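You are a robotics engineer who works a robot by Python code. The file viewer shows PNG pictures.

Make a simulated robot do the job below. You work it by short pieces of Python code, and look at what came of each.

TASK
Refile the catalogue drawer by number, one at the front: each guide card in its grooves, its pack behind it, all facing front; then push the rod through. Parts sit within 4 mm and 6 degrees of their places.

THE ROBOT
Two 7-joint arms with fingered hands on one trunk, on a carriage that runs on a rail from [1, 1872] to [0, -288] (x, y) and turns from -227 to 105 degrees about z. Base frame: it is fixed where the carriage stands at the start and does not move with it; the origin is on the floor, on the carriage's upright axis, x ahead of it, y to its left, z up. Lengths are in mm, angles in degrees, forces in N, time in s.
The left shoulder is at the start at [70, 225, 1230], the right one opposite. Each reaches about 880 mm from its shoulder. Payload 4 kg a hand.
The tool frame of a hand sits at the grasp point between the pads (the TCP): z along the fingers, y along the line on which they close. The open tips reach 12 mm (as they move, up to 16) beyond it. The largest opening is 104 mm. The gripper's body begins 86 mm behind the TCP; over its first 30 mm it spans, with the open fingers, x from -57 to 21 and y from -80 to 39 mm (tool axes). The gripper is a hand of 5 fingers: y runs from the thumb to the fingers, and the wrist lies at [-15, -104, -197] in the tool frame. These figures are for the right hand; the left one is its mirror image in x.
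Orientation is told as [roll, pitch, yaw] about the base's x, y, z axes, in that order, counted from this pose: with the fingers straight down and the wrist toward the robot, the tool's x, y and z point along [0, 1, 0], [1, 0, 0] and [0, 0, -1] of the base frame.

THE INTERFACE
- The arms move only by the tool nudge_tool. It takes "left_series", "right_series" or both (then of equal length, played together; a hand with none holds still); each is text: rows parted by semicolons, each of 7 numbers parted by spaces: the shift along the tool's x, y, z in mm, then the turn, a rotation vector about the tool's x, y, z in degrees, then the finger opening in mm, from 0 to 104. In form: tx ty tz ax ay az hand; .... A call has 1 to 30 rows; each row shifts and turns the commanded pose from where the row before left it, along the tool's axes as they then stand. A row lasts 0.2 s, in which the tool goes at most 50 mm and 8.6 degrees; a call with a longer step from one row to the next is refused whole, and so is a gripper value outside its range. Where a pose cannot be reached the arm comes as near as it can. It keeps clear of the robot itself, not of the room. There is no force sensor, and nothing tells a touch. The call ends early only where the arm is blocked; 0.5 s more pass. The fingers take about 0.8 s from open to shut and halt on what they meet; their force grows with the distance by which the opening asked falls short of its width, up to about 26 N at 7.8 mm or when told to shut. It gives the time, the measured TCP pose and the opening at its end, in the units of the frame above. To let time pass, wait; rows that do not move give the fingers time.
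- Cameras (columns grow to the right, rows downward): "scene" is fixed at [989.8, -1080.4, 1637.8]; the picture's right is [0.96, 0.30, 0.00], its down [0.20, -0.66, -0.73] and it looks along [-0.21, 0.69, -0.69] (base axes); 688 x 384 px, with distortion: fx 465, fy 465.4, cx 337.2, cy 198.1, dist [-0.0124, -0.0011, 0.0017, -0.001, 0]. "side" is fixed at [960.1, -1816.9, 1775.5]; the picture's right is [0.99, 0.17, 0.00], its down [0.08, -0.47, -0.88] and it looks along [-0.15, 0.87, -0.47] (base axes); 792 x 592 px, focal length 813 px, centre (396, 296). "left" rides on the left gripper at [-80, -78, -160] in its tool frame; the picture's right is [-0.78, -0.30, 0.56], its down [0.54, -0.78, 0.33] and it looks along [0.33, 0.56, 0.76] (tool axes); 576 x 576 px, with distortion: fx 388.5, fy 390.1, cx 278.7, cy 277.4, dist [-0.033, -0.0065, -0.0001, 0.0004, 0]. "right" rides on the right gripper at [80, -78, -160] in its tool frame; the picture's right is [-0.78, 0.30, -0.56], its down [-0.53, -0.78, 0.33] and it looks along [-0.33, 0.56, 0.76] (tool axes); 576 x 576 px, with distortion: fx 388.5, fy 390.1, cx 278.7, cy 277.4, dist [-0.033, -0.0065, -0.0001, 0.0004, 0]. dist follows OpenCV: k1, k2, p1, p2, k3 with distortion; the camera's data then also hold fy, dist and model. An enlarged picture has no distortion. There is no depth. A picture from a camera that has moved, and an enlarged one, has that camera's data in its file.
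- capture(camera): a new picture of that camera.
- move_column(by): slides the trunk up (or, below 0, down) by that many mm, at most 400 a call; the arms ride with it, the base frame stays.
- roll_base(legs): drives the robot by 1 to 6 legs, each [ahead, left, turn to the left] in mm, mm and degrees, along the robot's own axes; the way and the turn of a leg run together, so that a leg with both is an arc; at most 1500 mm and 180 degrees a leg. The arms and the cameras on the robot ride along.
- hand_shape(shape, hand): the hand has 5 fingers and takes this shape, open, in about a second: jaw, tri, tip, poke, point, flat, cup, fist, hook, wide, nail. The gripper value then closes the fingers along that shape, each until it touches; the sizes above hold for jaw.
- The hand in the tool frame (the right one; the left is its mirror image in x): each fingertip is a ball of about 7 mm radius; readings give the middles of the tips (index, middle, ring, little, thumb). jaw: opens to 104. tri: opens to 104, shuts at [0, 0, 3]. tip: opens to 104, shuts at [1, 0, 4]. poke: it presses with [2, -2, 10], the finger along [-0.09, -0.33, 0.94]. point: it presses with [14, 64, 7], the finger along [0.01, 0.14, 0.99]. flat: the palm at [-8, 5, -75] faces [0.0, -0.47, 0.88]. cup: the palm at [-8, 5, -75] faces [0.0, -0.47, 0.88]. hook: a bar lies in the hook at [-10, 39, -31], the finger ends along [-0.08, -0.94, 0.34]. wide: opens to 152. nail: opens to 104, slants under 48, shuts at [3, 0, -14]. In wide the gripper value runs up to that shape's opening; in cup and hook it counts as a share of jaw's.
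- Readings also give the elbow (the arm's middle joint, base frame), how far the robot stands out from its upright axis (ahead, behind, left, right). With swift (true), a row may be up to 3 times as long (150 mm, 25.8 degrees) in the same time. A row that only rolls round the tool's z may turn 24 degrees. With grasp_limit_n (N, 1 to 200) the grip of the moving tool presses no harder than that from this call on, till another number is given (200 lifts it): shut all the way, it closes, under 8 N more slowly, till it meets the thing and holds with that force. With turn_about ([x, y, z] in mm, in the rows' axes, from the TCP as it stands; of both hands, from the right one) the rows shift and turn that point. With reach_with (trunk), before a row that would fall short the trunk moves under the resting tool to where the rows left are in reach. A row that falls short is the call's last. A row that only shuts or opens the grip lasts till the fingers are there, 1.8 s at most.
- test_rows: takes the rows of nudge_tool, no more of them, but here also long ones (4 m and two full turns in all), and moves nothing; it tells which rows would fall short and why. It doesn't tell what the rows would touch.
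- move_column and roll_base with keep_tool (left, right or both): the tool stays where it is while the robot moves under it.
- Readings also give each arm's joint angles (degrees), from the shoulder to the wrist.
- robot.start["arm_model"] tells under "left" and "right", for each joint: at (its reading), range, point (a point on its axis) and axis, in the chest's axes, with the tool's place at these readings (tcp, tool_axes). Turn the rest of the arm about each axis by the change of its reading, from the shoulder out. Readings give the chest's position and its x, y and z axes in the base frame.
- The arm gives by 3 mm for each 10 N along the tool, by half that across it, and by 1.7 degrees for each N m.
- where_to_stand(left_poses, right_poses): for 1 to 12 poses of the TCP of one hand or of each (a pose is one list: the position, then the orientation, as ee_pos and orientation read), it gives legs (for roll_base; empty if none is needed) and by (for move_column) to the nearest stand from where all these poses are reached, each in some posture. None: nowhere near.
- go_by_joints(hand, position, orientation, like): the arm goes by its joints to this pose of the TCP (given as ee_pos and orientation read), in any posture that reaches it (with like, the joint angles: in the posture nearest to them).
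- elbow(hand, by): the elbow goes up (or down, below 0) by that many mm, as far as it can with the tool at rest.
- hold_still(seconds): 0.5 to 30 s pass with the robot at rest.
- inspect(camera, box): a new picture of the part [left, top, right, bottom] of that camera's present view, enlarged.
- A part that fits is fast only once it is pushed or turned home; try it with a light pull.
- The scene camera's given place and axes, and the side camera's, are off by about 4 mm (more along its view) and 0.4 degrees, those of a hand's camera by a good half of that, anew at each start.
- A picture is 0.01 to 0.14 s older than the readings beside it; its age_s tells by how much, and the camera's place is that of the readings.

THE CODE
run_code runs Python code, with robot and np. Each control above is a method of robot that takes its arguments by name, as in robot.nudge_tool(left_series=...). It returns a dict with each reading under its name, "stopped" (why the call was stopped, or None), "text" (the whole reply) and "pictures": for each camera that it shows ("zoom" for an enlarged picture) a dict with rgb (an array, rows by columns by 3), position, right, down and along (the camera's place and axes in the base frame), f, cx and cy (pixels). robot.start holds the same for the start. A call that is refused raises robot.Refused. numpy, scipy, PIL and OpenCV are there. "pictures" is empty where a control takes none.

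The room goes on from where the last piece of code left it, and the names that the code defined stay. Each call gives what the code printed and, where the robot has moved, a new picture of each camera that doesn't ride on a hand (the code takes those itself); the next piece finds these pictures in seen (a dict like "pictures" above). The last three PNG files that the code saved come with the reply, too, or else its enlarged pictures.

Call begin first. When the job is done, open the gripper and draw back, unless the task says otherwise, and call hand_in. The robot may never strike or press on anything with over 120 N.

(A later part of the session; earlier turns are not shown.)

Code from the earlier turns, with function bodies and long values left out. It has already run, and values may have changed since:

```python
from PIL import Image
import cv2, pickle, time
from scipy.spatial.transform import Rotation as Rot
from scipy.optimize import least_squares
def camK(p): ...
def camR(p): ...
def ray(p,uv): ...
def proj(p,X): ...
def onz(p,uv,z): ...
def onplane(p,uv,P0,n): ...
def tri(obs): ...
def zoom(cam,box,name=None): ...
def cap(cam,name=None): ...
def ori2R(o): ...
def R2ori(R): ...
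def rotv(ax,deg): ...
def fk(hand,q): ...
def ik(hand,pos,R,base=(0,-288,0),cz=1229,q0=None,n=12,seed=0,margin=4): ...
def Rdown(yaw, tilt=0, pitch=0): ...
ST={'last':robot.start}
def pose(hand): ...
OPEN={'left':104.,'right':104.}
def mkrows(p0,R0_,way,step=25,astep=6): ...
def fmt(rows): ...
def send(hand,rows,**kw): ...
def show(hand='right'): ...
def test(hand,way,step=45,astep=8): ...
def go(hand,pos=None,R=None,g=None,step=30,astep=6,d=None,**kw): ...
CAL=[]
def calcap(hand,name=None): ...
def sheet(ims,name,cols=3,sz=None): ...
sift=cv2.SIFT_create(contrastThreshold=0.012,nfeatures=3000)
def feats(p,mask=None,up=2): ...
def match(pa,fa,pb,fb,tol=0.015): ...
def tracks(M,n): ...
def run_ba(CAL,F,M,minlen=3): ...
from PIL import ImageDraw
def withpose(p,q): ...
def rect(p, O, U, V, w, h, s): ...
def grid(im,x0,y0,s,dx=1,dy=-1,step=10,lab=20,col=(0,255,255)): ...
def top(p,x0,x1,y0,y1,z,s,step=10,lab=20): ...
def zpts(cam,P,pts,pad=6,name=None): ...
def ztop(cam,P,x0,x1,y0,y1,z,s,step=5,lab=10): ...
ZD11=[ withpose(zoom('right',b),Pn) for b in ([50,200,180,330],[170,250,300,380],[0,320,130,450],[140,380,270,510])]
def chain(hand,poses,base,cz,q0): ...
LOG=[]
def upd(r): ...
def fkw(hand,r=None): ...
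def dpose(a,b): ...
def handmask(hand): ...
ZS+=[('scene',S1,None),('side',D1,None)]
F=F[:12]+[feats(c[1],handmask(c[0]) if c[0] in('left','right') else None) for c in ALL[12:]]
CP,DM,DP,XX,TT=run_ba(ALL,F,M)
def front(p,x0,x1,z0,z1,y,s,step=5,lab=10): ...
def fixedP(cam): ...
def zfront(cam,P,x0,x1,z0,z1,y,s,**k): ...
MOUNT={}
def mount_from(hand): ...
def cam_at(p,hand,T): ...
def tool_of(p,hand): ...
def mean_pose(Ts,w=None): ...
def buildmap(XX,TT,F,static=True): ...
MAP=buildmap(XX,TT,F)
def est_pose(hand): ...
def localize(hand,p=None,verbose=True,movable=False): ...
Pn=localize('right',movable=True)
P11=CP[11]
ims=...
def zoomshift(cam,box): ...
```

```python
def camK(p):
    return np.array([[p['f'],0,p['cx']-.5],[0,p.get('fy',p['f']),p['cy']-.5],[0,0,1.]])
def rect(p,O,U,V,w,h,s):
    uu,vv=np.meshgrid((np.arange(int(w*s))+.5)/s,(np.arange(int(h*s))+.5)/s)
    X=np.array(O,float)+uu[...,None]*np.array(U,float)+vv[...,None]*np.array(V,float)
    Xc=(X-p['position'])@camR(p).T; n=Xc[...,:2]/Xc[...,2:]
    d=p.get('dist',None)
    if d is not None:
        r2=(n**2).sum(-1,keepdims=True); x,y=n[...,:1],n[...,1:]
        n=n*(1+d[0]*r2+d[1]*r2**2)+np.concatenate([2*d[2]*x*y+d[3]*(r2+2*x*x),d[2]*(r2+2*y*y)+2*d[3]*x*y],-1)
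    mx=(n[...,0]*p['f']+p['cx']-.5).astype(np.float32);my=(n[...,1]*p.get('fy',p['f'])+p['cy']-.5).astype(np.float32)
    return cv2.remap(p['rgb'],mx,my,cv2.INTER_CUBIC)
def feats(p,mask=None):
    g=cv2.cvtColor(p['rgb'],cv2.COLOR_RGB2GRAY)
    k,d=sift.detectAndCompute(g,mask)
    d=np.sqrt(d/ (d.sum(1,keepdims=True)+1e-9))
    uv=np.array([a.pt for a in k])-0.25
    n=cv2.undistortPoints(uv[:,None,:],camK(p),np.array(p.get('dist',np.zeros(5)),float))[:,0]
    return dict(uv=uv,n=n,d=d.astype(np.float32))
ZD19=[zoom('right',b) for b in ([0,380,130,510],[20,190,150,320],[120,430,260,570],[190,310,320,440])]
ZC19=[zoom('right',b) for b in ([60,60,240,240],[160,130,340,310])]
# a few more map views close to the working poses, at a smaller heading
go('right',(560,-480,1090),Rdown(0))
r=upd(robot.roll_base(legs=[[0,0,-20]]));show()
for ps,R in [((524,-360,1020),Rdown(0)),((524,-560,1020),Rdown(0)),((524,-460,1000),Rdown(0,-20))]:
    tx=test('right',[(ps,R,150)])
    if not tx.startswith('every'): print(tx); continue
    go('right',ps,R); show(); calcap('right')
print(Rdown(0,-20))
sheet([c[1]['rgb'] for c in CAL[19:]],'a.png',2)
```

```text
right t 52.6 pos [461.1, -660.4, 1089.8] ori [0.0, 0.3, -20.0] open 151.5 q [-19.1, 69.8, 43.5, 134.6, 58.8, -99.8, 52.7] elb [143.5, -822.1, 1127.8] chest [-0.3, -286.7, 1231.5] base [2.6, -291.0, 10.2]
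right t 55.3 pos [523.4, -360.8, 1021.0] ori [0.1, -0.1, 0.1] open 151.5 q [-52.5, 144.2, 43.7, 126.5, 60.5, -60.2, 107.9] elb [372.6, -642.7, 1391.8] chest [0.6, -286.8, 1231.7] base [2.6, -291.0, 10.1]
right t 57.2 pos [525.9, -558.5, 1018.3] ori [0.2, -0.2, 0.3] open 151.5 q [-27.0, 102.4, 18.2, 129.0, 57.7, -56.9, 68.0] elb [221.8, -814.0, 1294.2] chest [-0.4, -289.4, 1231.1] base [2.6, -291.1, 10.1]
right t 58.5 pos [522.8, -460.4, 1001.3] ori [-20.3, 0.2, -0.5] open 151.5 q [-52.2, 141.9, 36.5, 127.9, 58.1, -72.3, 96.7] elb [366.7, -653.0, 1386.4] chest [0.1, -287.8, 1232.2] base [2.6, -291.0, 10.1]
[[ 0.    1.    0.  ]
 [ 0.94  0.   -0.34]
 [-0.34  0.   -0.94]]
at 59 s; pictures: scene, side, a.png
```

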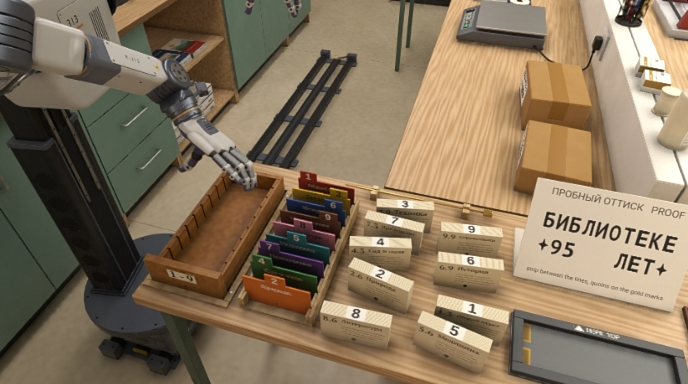

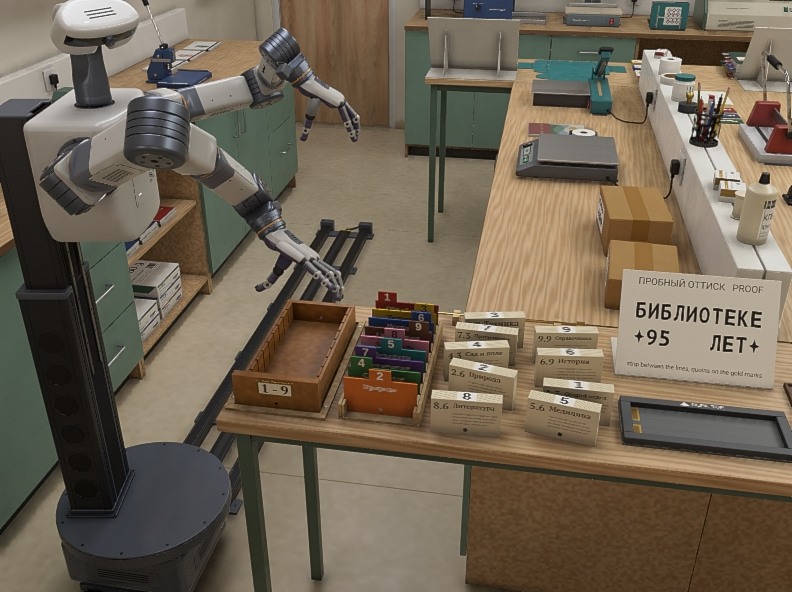

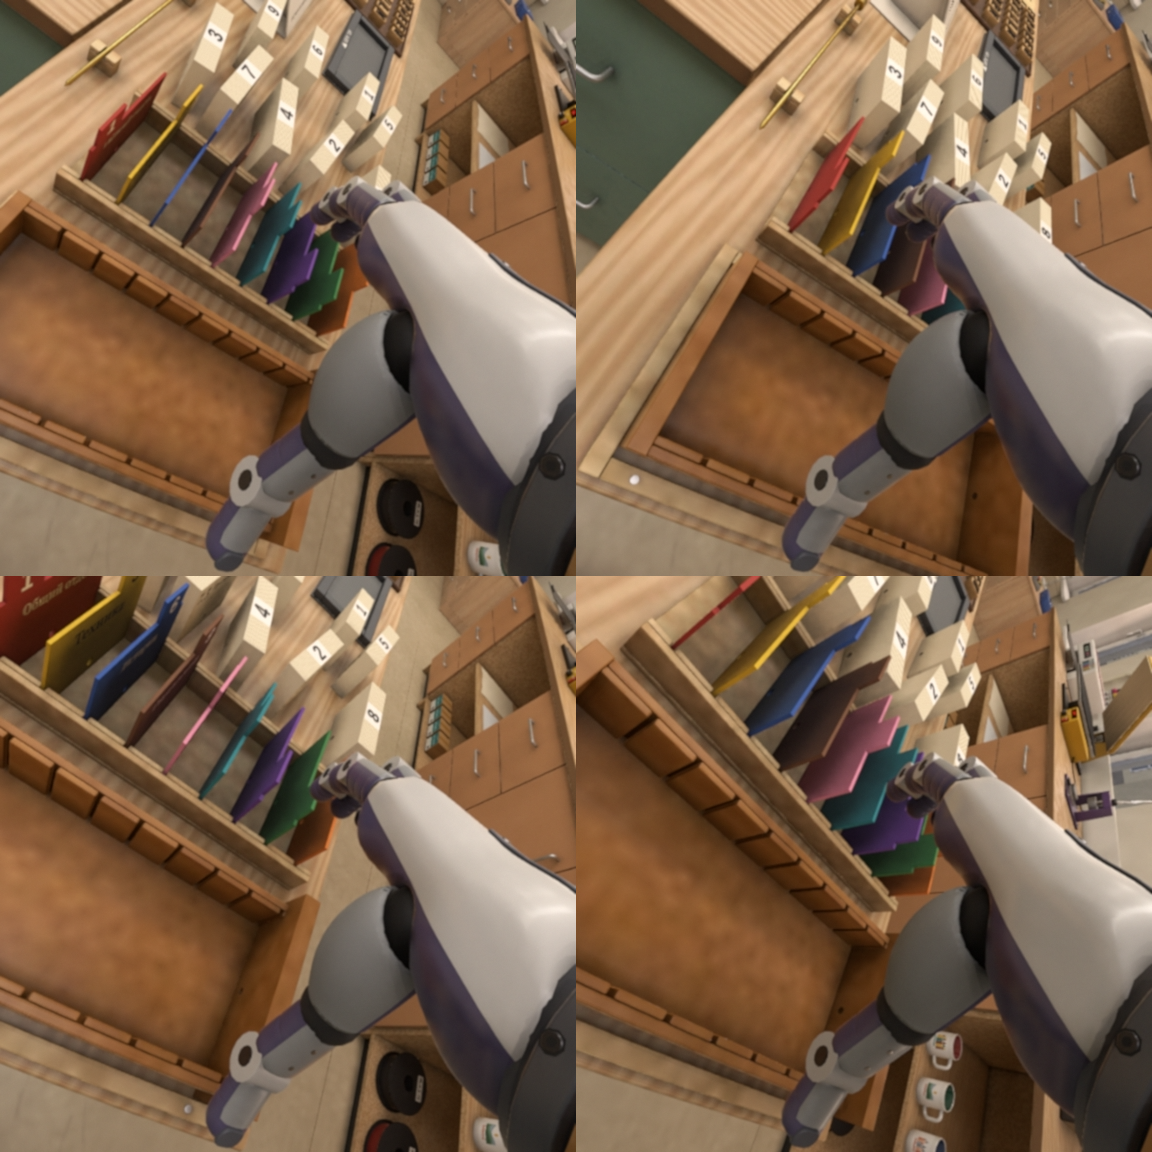

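```python
ALL=CAL+ZS
F=[feats(c[1],handmask(c[0]) if c[0] in('left','right') else None) for c in ALL]
M={}
for a in range(len(ALL)):
    for b in range(a+1,len(ALL)):
        if ALL[a][0]==ALL[b][0] and ALL[a][0] in('scene','side'): continue
        M[a,b]=match(ALL[a][1],F[a],ALL[b][1],F[b],tol=0.018)
CP,DM,DP,XX,TT=run_ba(ALL,F,M)
n=len(CAL);SC=CP[n];SD=CP[n+2];PSC,PSD=fixedP('scene'),fixedP('side')
MAP=buildmap(XX,TT,F);mount_from('right');mount_from('left')
Pn=localize('right',movable=True)
ims=[top(withpose(ZD11[k],CP[11]),x0,x0+30,y0,y0+60,910,10,5,10) for k,x0,y0 in ((0,445,-360),(1,575,-360),(2,445,-490),(3,575,-490))]
ims+=[top(withpose(ZD19[k],CP[19]),x0,x0+30,y0,y0+60,910,10,5,10) for k,x0,y0 in ((0,445,-460),(1,575,-390),(2,445,-560),(3,575,-630))]
sheet(ims,'a.png',4)
```

```text
pts 1301 obs 5176 median px 0.20484818524441933 inl 0.9120942812982998
[[-1.04  1.83 -1.6  -0.02 -0.12 -0.28]
 [-0.42  0.33 -0.88 -0.11 -0.04  0.14]
 [-2.01 -2.7  -3.41  0.4  -0.47  0.21]
 [ 1.08  1.93  0.4  -0.1  -0.23  0.01]]
[[-0.4   0.05 -0.19  0.07  0.07  0.01]
 [-0.92  0.51  0.87 -0.12 -0.07 -0.1 ]
 [ 0.36 -0.02  0.1  -0.1  -0.08  0.03]
 [-0.41 -0.8  -0.01  0.04  0.07 -0.04]
 [-0.06 -0.71  0.23  0.02  0.04  0.03]
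 [-0.02  0.41  0.71 -0.04  0.05  0.05]
 [ 0.13  0.58 -0.72 -0.05 -0.01  0.01]
 [-0.43  0.03 -0.83  0.12 -0.01 -0.08]
 [ 0.31  0.26 -0.15  0.04  0.13  0.02]
 [ 2.07 -0.7  -0.28  0.01 -0.01  0.12]
 [ 0.29 -0.31  0.58 -0.08 -0.08  0.04]
 [-0.28  0.76 -0.89 -0.02 -0.04 -0.05]
 [-0.32  1.1  -0.75  0.05 -0.06 -0.06]
 [ 0.42 -1.3   0.06  0.01 -0.07 -0.05]
 [ 0.03 -0.55  0.25 -0.03 -0.11  0.02]
 [-0.69  1.24  0.7  -0.08 -0.04 -0.  ]
 [ 0.53 -0.75 -0.15 -0.09 -0.03  0.11]
 [-0.54  0.01  0.41  0.02  0.04  0.02]
 [-1.    0.32 -0.13  0.05  0.03 -0.06]
 [ 0.24  0.42  0.17 -0.03  0.01 -0.06]
 [-0.59  0.42 -0.45  0.   -0.08 -0.06]
 [ 0.17  0.47 -0.21  0.13  0.04  0.07]
 [ 0.96 -1.2   0.45  0.05  0.17 -0.01]
 [ 0.   -0.   -0.    0.    0.   -0.  ]
 [-0.   -0.    0.    0.   -0.    0.  ]
 [-0.   -0.    0.    0.   -0.    0.  ]
 [ 0.    0.   -0.   -0.    0.   -0.  ]
 [ 0.    0.   -0.   -0.    0.   -0.  ]]
right [  81.26  -80.63 -160.2 ] [0.78 0.84 0.67]
[0.08 0.11 0.07]
left [ -81.5   -78.61 -159.67] [0.53 0.09 0.1 ]
[0.03 0.01 0.01]
loc n 83 inl 60 d [ 0.13  0.22 -0.12 -0.11 -0.03 -0.02] sd [0.11 0.17 0.16 0.03 0.02 0.01]
at 59 s; pictures: a.png
```

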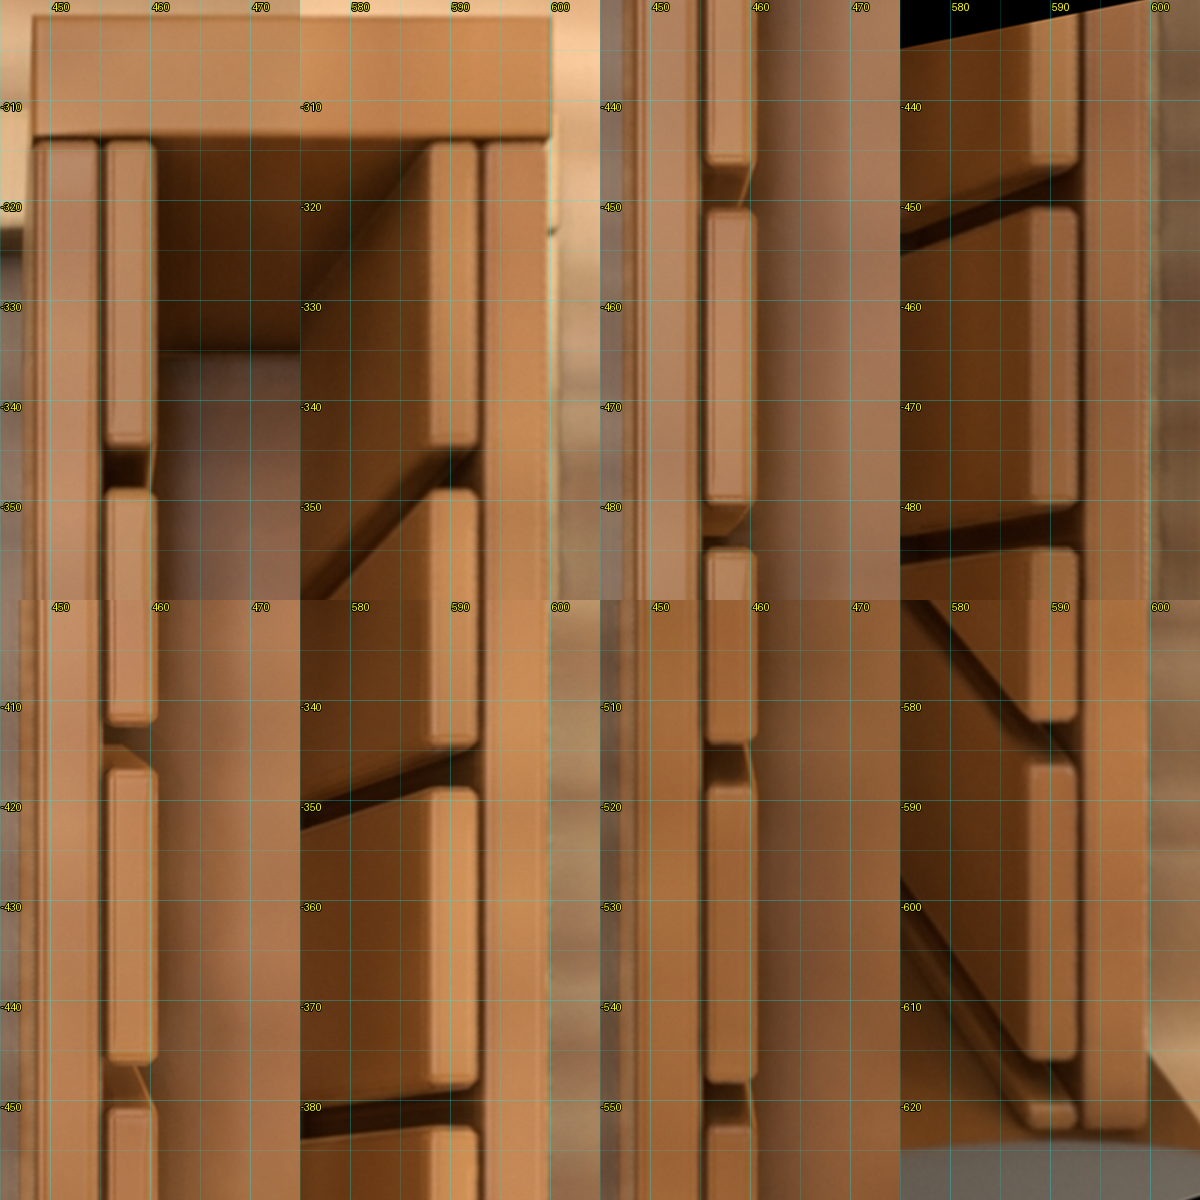

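```python
for r in LOG[-14:]:
    A=np.array(r['chest axes']).T
    print(r['chest position'],np.degrees(Rot.from_matrix(A).as_rotvec()),r['robot x, y, heading'],r['trunk travel left (down, up)'])
GY={k:-618.3+33.95*(k-1) for k in range(1,10)}; XC=524.2
PK={3:(904.5,-335.5,11.3),7:(893,-391,-1.8),4:(878.5,-457.3,13.8),2:(897.8,-535,-10.6),8:(877,-632.6,2.6),9:(1051.4,-368.3,8.4),6:(1057.7,-452.6,7),1:(1071.5,-562.4,-0.3),5:(1046.4,-616,-10.1)}
sheet([top(CP[k],800,1160,-680,-300,935.4,2) for k in (n,13)],'a.png',2)
```

```text
[-0.1, -289.3, 1231.0] [ 0.04  0.01 30.21] [-0.4, -290.7, 30.1] [-726.0, 214.0]
[-0.5, -288.1, 1230.2] [ 0.02  0.   30.24] [-0.3, -290.6, 30.1] [-726.0, 214.0]
[-0.9, -287.9, 1230.2] [ 0.01 -0.01 30.24] [-0.3, -290.6, 30.1] [-726.0, 214.0]
[-1.4, -288.4, 1229.8] [-0.01  0.   30.24] [-0.3, -290.6, 30.1] [-726.0, 214.0]
[-0.2, -287.9, 1233.7] [-0.01  0.01 30.24] [-0.4, -290.6, 30.1] [-726.0, 214.0]
[0.8, -287.8, 1230.4] [ 0.    0.   30.24] [-0.4, -290.6, 30.1] [-726.0, 214.0]
[0.6, -287.7, 1235.2] [-0.   -0.   30.24] [-0.3, -290.6, 30.1] [-726.0, 214.0]
[-0.1, -288.3, 1230.7] [ 0.    0.   30.24] [-0.4, -290.6, 30.1] [-726.0, 214.0]
[0.3, -287.6, 1230.9] [-0.01 -0.01 30.24] [-0.4, -290.6, 30.1] [-726.0, 214.0]
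[0.4, -287.7, 1230.9] [-0.   -0.01 30.24] [-0.4, -290.6, 30.1] [-726.0, 214.0]
[-0.3, -286.7, 1231.5] [-0.04  0.   10.17] [2.6, -291.0, 10.2] [-727.0, 213.0]
[0.6, -286.8, 1231.7] [-0.01  0.01 10.14] [2.6, -291.0, 10.1] [-727.0, 213.0]
[-0.4, -289.4, 1231.1] [ 0.02 -0.   10.15] [2.6, -291.1, 10.1] [-727.0, 213.0]
[0.1, -287.8, 1232.2] [-0.04  0.03 10.14] [2.6, -291.0, 10.1] [-727.0, 213.0]
at 59 s; pictures: a.png
```

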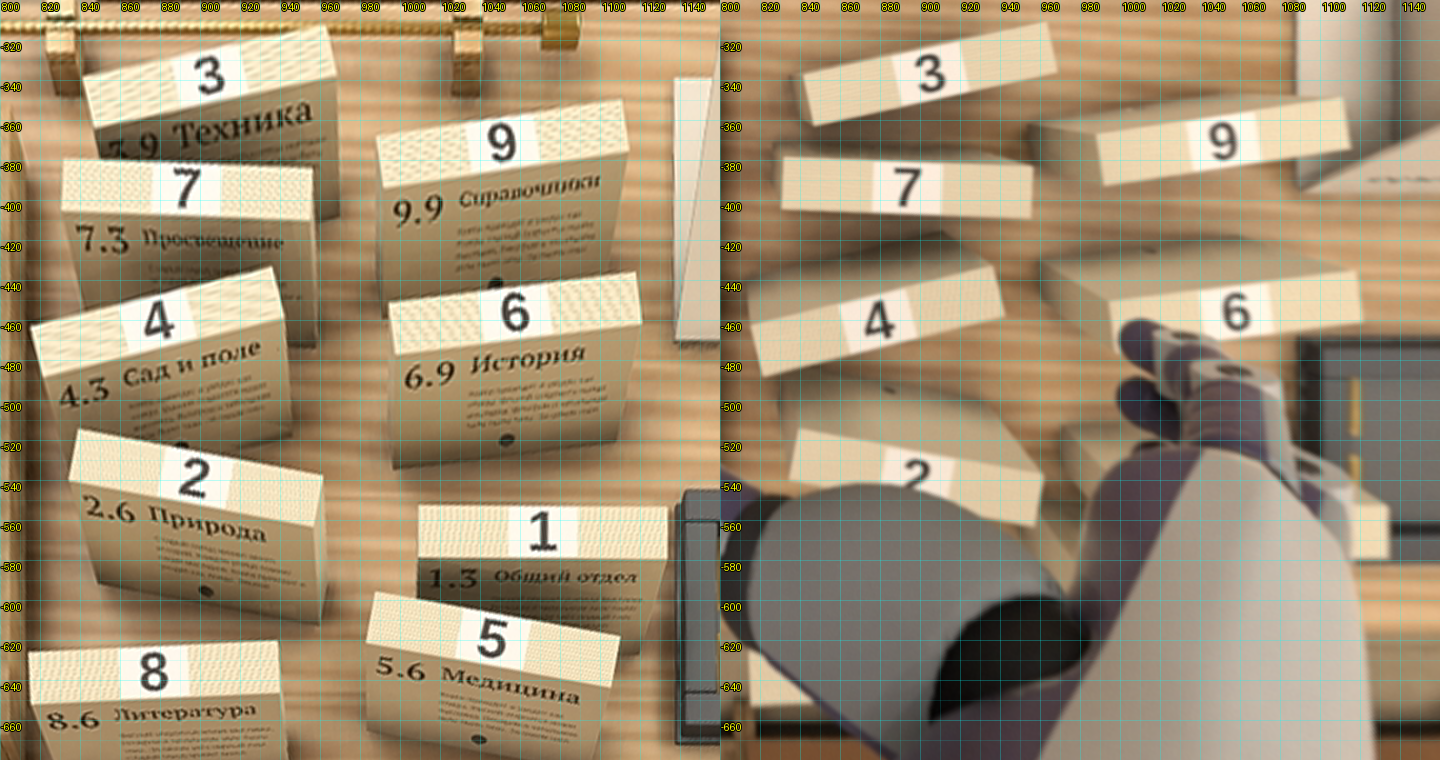

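```python
def fkw(hand,r=None):
    r=r or ST['last']; p,R,_=fk(hand,r[hand+'_joint angles']); A=np.array(r['chest axes']).T
    u,s,vt=np.linalg.svd(A);A=u@vt; u,s,vt=np.linalg.svd(R);R=u@vt
    c=np.array(r['chest position'],float)
    if abs(c[1]+288)<3.5: c[:2]=[0,-288]
    return c+A@p, A@R
D=np.array([dpose(fkw('right',r),(np.array(r['right_ee_pos']),ori2R(r['right_orientation']))) for r in LOG]);print(D.mean(0),D.std(0))
def est_pose(hand):
    a,b=pose(hand),fkw(hand); p=0.2*a[0]+0.8*b[0]; p[2]=(a[0][2]+b[0][2])/2
    return p,mean_pose([a,b],[.25,.75])[1]
def go(hand,pos=None,R=None,g=None,step=30,astep=6,d=None,cur=None,**kw):
    p,Rc=cur or est_pose(hand)
    if pos is None: pos=p
    pos=np.array(pos,float)
    if d is not None: pos=pos+np.array(d,float)
    if R is None: R=Rc
    if g is None: g=OPEN[hand]
    return send(hand,mkrows(p,Rc,[(pos,R,g)],step,astep),**kw)
def path(hand,way,step=30,astep=6,check=True,**kw):
    p,Rc=est_pose(hand); rows=mkrows(p,Rc,way,step,astep)
    if check:
        tx=robot.test_rows(**{hand+'_series':fmt(rows[:30])})['text']
        if not tx.startswith('every'): print('TEST:',tx); raise RuntimeError('not in reach')
    return send(hand,rows,**kw)
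def grip(hand,g,**kw): return send(hand,[[0,0,0,0,0,0,g]],**kw)
def turn_to(h):
    A=np.array(ST['last']['chest axes']).T; cur=np.degrees(np.arctan2(A[1,0],A[0,0]))
    if abs(h-cur)>0.7:
        r=upd(robot.roll_base(legs=[[0,0,float(h-cur)]]))
        if r['stopped']: print('BASE',r['stopped'])
def pack_grasp(P,tilt=0,depth=15):
    x,y,a=P; R=Rdown(a,tilt); ny=rotv([0,0,1],a)@[0,1,0]
    idx,mid,th=R@[5.5,0,-3.3],R@[-11.5,0,-2.7],R@[-.3,0,-4.4]
    off=((idx+mid)/2)@ny*0.85+th@ny*0.15
    zz=(idx[2]+mid[2]+2*th[2])/4
    return np.array([x,y,935.4-depth-zz])-off*ny,R
path('right',[((560,-520,1060),Rdown(0),138)]);turn_to(30)
g,R=pack_grasp(PK[8]);print(g)
path('right',[((g[0],g[1],1040),R,138),((g[0],g[1],965),R,138,20)]);show();print(est_pose('right')[0])
cap('right','a.png');zoom('side',[400,290,560,440],'b.png');
```

```text
[-0.13 -0.07  0.13 -0.05 -0.01  0.02] [0.6  0.59 0.77 0.09 0.09 0.08]
[ 876.88 -630.01  916.7 ]
TEST: right hand would fall short: row 18 (row 18: joint 1, 5 at its end (1 is at the shoulder); short by 20.0 mm and 0.0 degrees; another posture of the arm reaches the last pose; with reach_with the robot looks for a place from which the rows are in reach)
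right fingertips at the last pose, as now bent (base frame): [[953.0, -620.0, 975.0], [954.0, -637.0, 974.0], [955.0, -653.0, 977.0], [949.0, -669.0, 995.0], [800.0, -633.0, 975.0]]
Traceback (most recent call last):
  File "code30", line 40, in <module>
    path('right',[((g[0],g[1],1040),R,138),((g[0],g[1],965),R,138,20)]);show();print(est_pose('right')[0])
    ~~~~^^^^^^^^^^^^^^^^^^^^^^^^^^^^^^^^^^^^^^^^^^^^^^^^^^^^^^^^^^^^^^^
  File "code30", line 24, in path
    if not tx.startswith('every'): print('TEST:',tx); raise RuntimeError('not in reach')
                                                      ^^^^^^^^^^^^^^^^^^^^^^^^^^^^^^^^^^
RuntimeError: not in reach
at 62 s; pictures: scene, side
```

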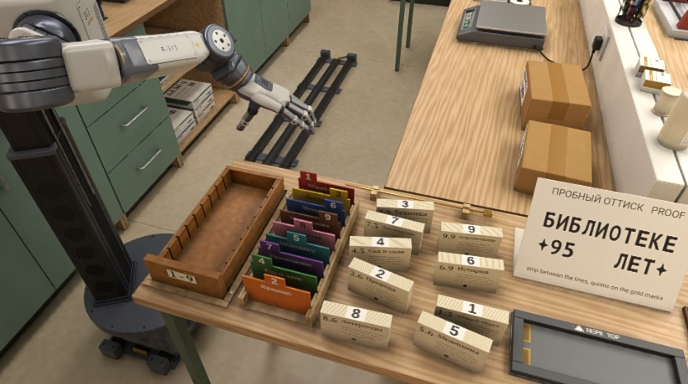

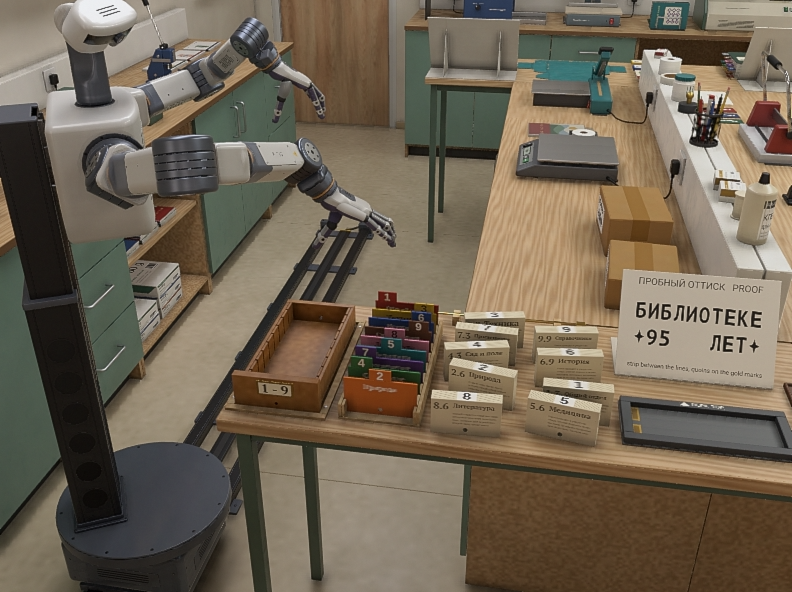

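```python
show()
path('right',[((680,-450,1150),Rdown(0),138)]);show()
o=ik('right',(700,-450,1150),Rdown(0),(0,-288,30),1231,q0=[60,90,-60,107,60,-85,49],n=1)[0];print(o)
r=upd(robot.go_by_joints(hand='right',position=[700,-450,1150],orientation=[0,0,0],like=[float(v) for v in o[1]]));print(r['stopped']);show()
print(test('right',[((g[0],g[1],1040),R,138),((g[0],g[1],917),R,138)]))
```

```text
right t 61.6 pos [604.8, -318.4, 1058.6] ori [0.1, -0.1, 19.8] open 138.7 q [-36.6, 114.5, 32.1, 123.4, 66.2, -56.5, 71.8] elb [412.5, -659.6, 1340.4] chest [-0.3, -290.5, 1230.4] base [-2.3, -288.7, 30.0]
right t 63.3 pos [680.7, -450.7, 1151.5] ori [0.3, -0.1, 0.3] open 138.7 q [-17.5, 103.1, 29.0, 108.1, 75.2, -74.5, 56.4] elb [373.9, -710.1, 1305.9] chest [0.6, -286.9, 1231.6] base [-2.3, -288.6, 30.0]
(np.float64(0.0), array([ 65.,  77., -40., 104.,  61., -92.,  47.]), array([ 413., -688., 1206.]))
None
right t 66.8 pos [700.3, -449.8, 1149.4] ori [0.2, 0.2, -0.1] open 138.7 q [59.2, 75.9, -34.3, 104.2, 59.9, -92.6, 46.9] elb [412.0, -687.7, 1204.4] chest [1.3, -288.5, 1238.3] base [-2.3, -288.6, 30.0]
every row is in reach
right fingertips at the last pose, as now bent (base frame): [[953.0, -621.0, 928.0], [954.0, -638.0, 927.0], [956.0, -654.0, 930.0], [950.0, -670.0, 948.0], [801.0, -634.0, 928.0]]
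at 67 s; pictures: scene, side
```

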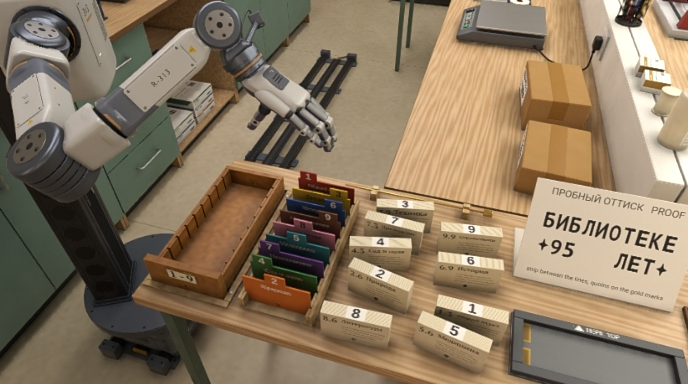

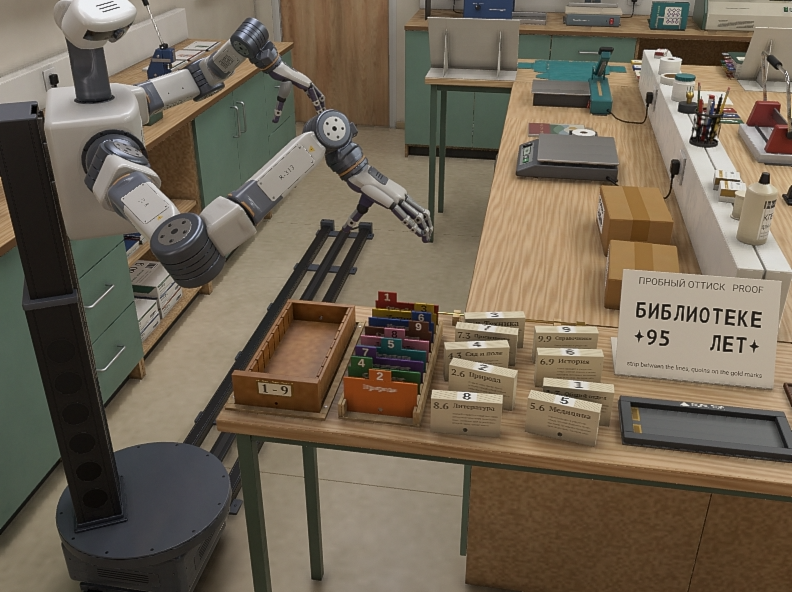

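```python
path('right',[((g[0],g[1],1060),R,138),((g[0],g[1],965),R,138,20)]);show();print(est_pose('right')[0])
P=localize('right',movable=True);print(tool_of(P,'right')[0])
Image.fromarray(P['rgb']).save('a.png');zoom('side',[400,290,560,440],'b.png');
```

```text
right t 70.0 pos [878.4, -631.4, 965.5] ori [-0.1, -0.2, 2.3] open 138.7 q [57.2, 60.8, -33.1, 38.1, 61.8, -56.7, -5.0] elb [453.4, -621.7, 1152.8] chest [-0.4, -288.0, 1233.2] base [-2.3, -288.6, 30.0]
[ 878.   -630.6   965.98]
loc n 55 inl 32 d [-0.36  0.1  -0.33  0.05  0.01 -0.09] sd [0.13 0.24 0.29 0.06 0.03 0.02]
[ 877.49 -630.5   965.57]
at 70 s; pictures: scene, side, a.png, b.png
```

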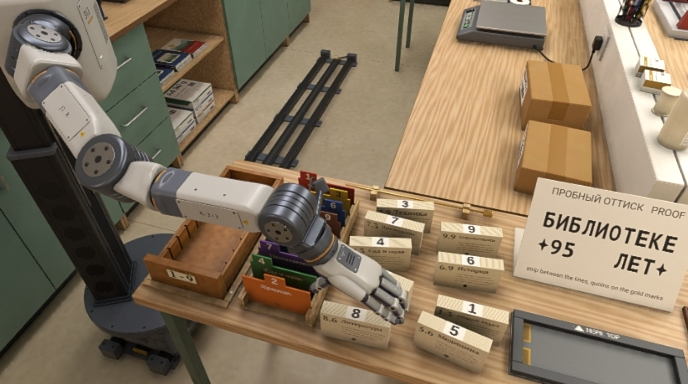

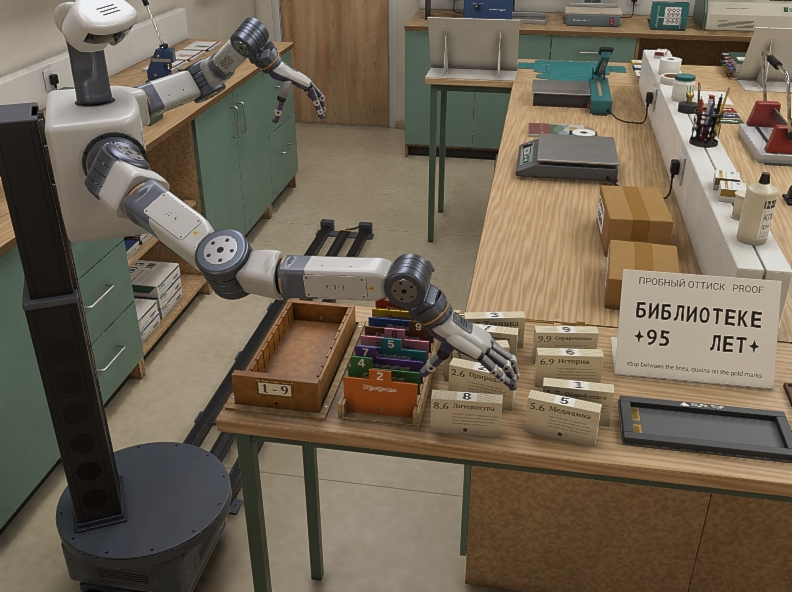

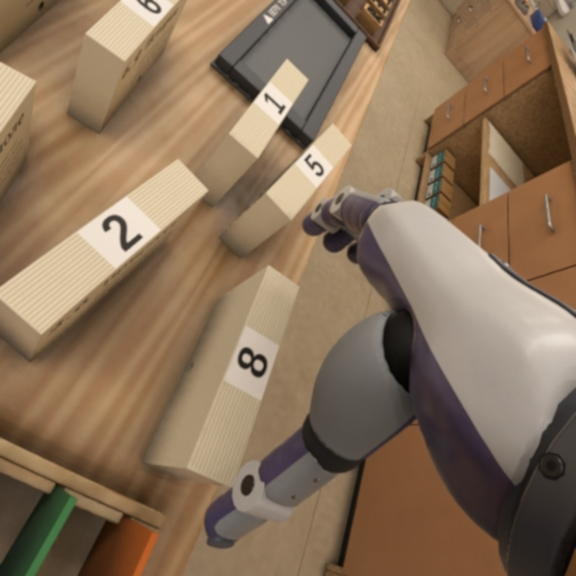

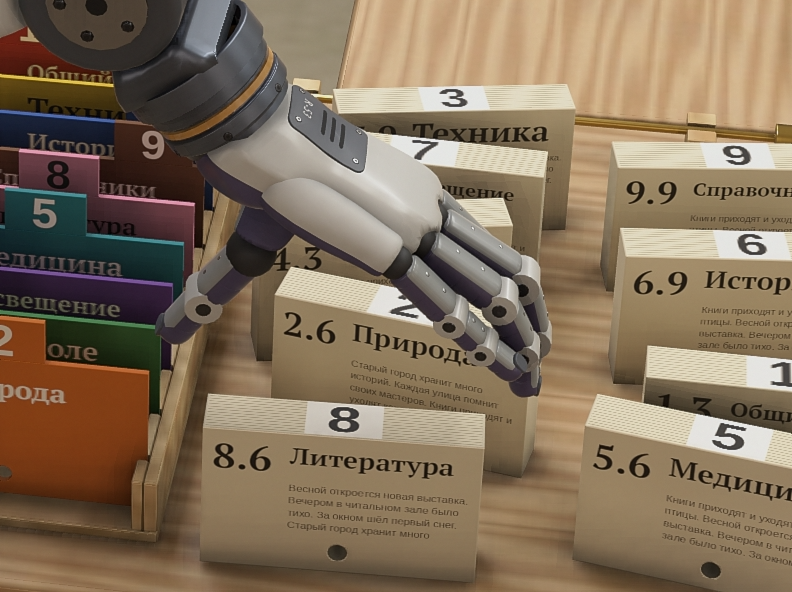

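```python
go('right',d=(0,0,15))
ims=[]
for op in (138,132,125,118):
    r=grip('right',op); print(op,r['right_opening'],r['right_fingertips'])
    p,Rr=est_pose('right')
    im=front(zpts('side',PSD,[(x,p[1],z) for x in(780,980) for z in (950,1060)],pad=2),780,980,950,1060,p[1],3.4,5,10); ims.append(im)
print(p)
sheet(ims,'a.png',2)
```

```text
138 138.7 [[5.1, 75.8, -9.0], [-10.9, 75.4, -8.5], [-26.9, 76.9, -10.9], [-42.8, 69.7, -28.8], [-0.1, -76.2, -9.0]]
132 130.5 [[6.3, 72.1, -5.9], [-10.9, 73.3, -4.5], [-26.6, 73.3, -8.1], [-44.5, 70.3, -29.7], [0.1, -73.4, -5.4]]
125 126.1 [[5.8, 67.8, -3.3], [-10.8, 70.1, -2.1], [-27.0, 69.9, -5.9], [-42.8, 67.3, -26.4], [0.4, -69.4, -4.3]]
118 117.1 [[6.0, 66.3, -0.9], [-10.7, 66.6, -0.6], [-27.3, 67.3, -4.3], [-43.3, 64.0, -23.6], [-0.1, -65.2, -0.7]]
[ 878.07 -631.03  981.46]
at 75 s; pictures: scene, side, a.png
```

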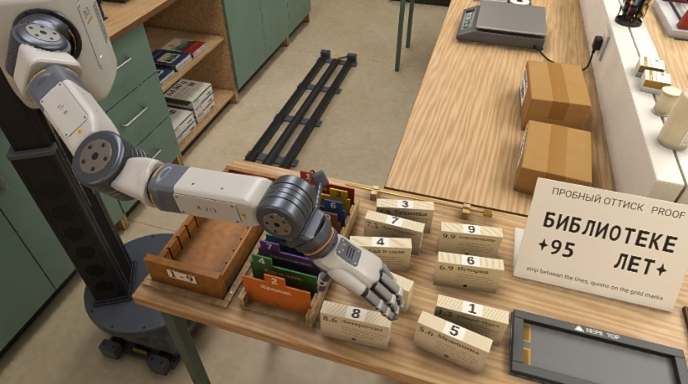

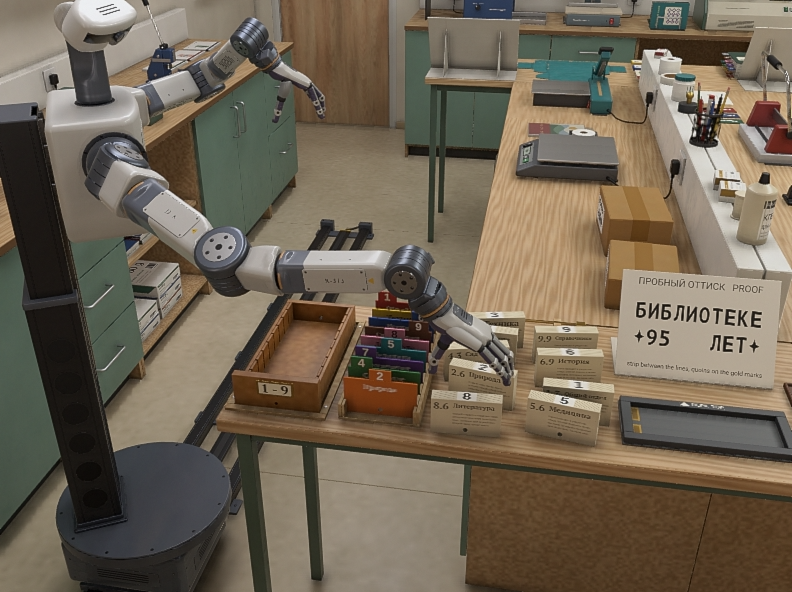

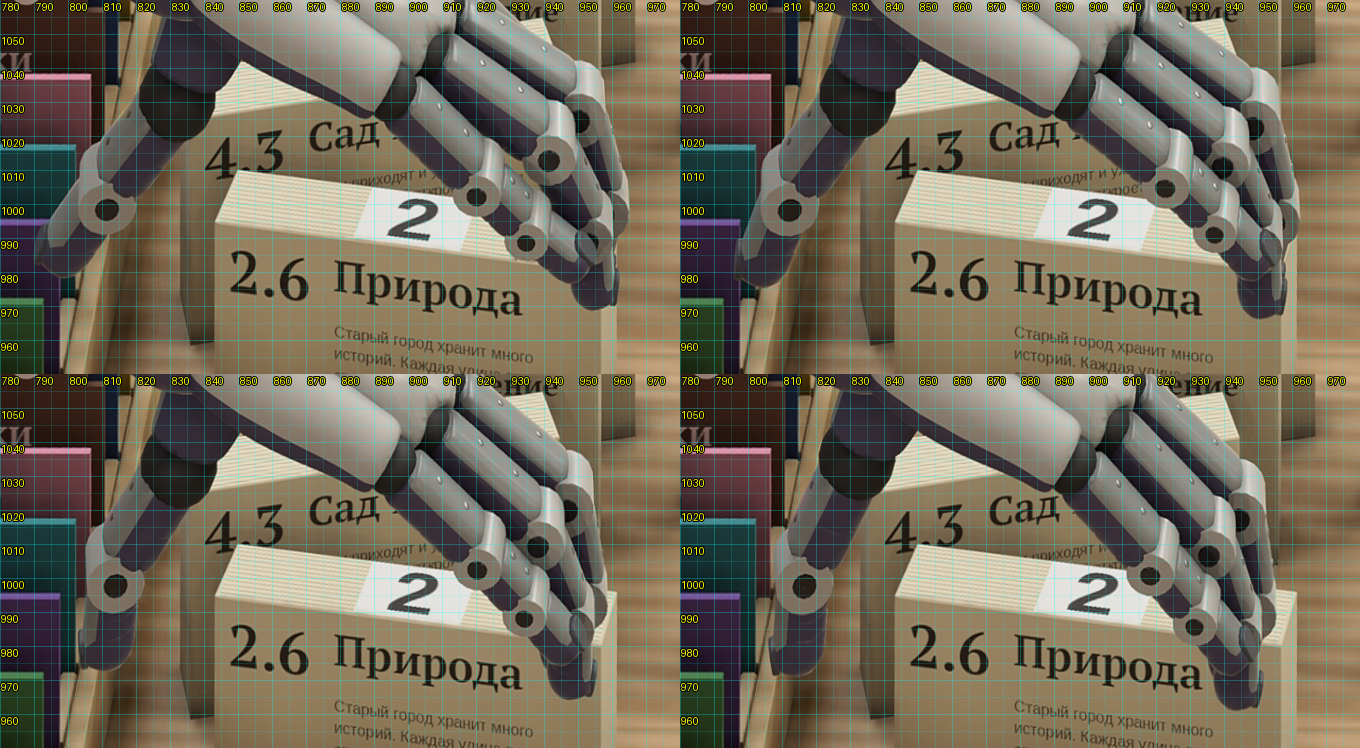

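```python
grip('right',136)
path('right',[((g[0]-0.5,g[1],945),R,136,15),((g[0]-0.5,g[1],926),R,136,6)]);print(est_pose('right')[0])
def sideview(p,name=None,w=100,z0=-60,z1=70,s=3.4):
    im=front(zpts('side',PSD,[(x,p[1],z) for x in(p[0]-w,p[0]+w) for z in (p[2]+z0,p[2]+z1)],pad=2),p[0]-w,p[0]+w,p[2]+z0,p[2]+z1,p[1],s,5,10)
    if name: im.save(name)
    return im
a=sideview(est_pose('right')[0])
r=grip('right',118);print(r['right_opening'],r['right_fingertips'],est_pose('right')[0])
b=sideview(est_pose('right')[0]);sheet([a,b],'a.png',2);cap('right','b.png');
```

```text
[ 876.7  -629.59  926.41]
110.9 [[7.1, 54.2, 2.7], [-12.7, 72.6, -2.3], [-28.7, 61.8, -1.4], [-43.1, 59.2, -20.2], [2.4, -62.3, -1.2]] [ 876.07 -630.15  927.67]
at 79 s; pictures: scene, side, a.png, b.png
```

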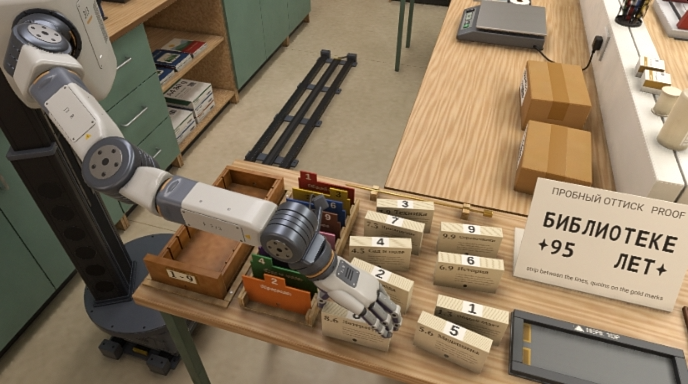

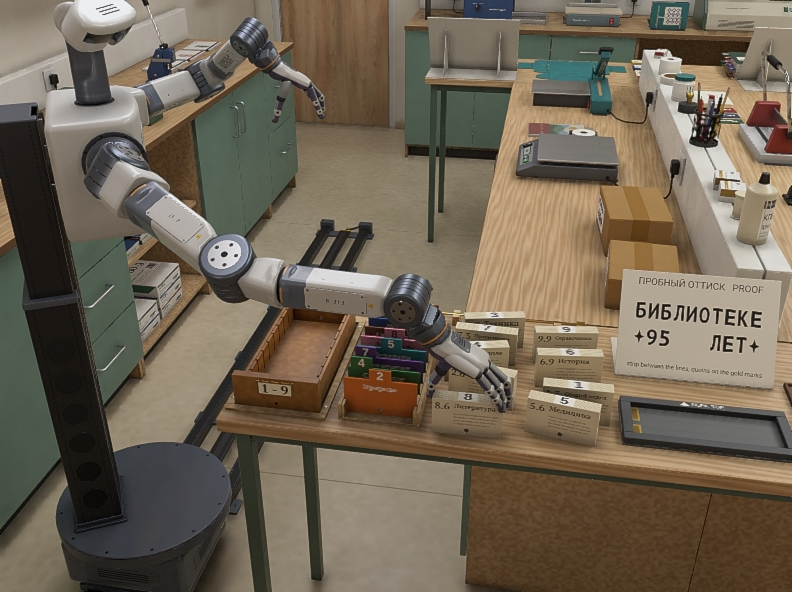

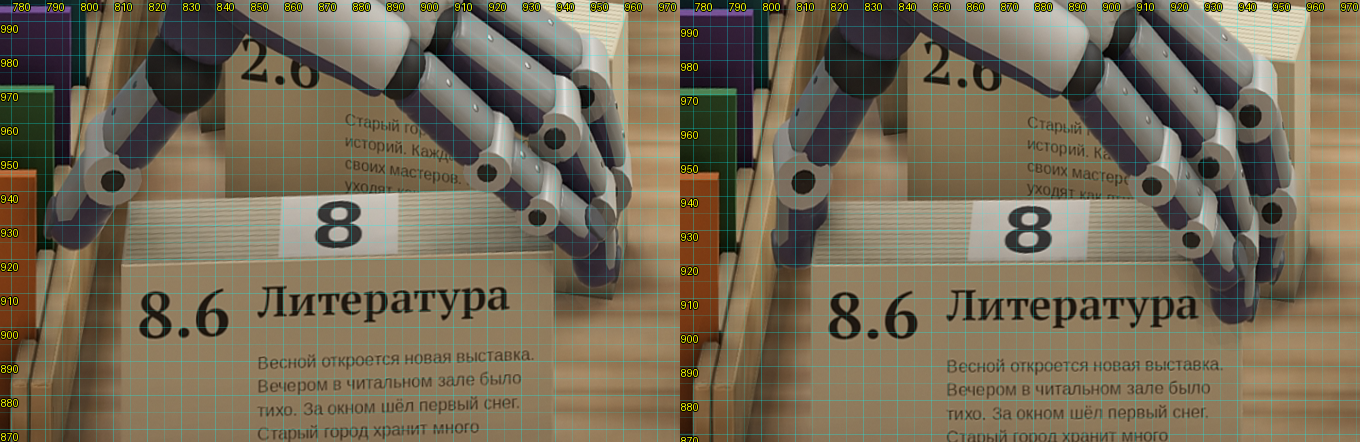

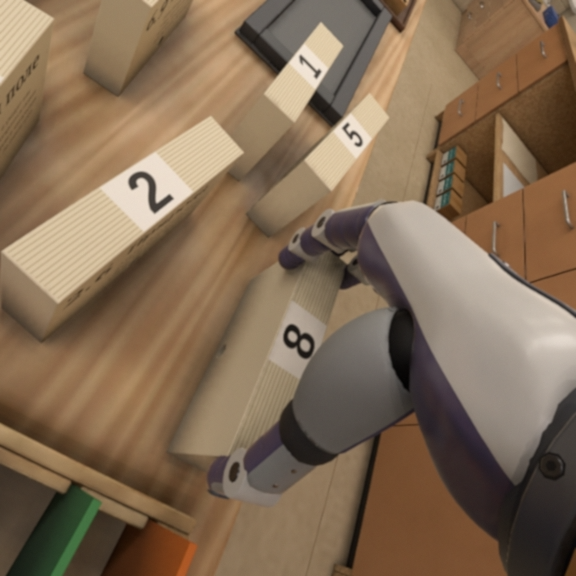

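```python
def box_edges(L,T,H):
    # object frame: x length, y thickness (front is -y), z up, origin at the bottom centre
    c=np.array([[sx*L/2,sy*T/2,sz*H] for sx in(-1,1) for sy in(-1,1) for sz in(0,1)]);E=[]
    for i in range(8):
        for j in range(i+1,8):
            df=np.nonzero(c[i]!=c[j])[0]
            if len(df)==1:
                ns=[]
                for ax in range(3):
                    if ax!=df[0]:
                        nn=np.zeros(3);nn[ax]=1 if c[i][ax]>(0.1 if ax==2 else 0) else -1;ns.append(nn)
                E.append((c[i],c[j],ns))
    return E
PACK=box_edges(125,26,75)
def vis_edges(p,E,T):
    o=(np.array(p['position'])-T[0])@T[1]
    return [(a,b) for a,b,ns in E if any((o-a)@nn>0 for nn in ns)]
def overlay(p,items,name=None,up=1):
    im=Image.fromarray(p['rgb']);im=im.resize((im.width*up,im.height*up),Image.BICUBIC);d=ImageDraw.Draw(im,'RGBA')
    for E,T,col in items:
        for a,b in vis_edges(p,E,T):
            n=max(2,int(np.linalg.norm(b-a)/4));X=T[0]+np.linspace(a,b,n)@T[1].T
            if ((X-p['position'])@p['along']<30).any(): continue
            for u,v in (proj(p,X)+.5)*up: d.ellipse([u-1,v-1,u+1,v+1],fill=col)
    if name: im.save(name)
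    return im
def Tpack(P,z=860.4): return np.array([P[0],P[1],z]),rotv([0,0,1],P[2])
P2=localize('right')
a=overlay(P,[(PACK,Tpack(PK[k]),(255,0,0,255)) for k in (8,2,5,1)])
b=overlay(P2,[(PACK,Tpack(PK[k]),(255,0,0,255)) for k in (8,2,5,1)])
sheet([a,b],'a.png',2)
zoom('right',[250,190,400,340],'b.png')
ztop('scene',PSC,790,970,-680,-590,935.4,5).save('c.png')
```

```text
loc n 18 inl 8 d [-0.54  0.55 -0.81 -0.02  0.08 -0.01] sd [0.27 0.36 0.41 0.08 0.05 0.04]
at 79 s; pictures: a.png, b.png, c.png
```

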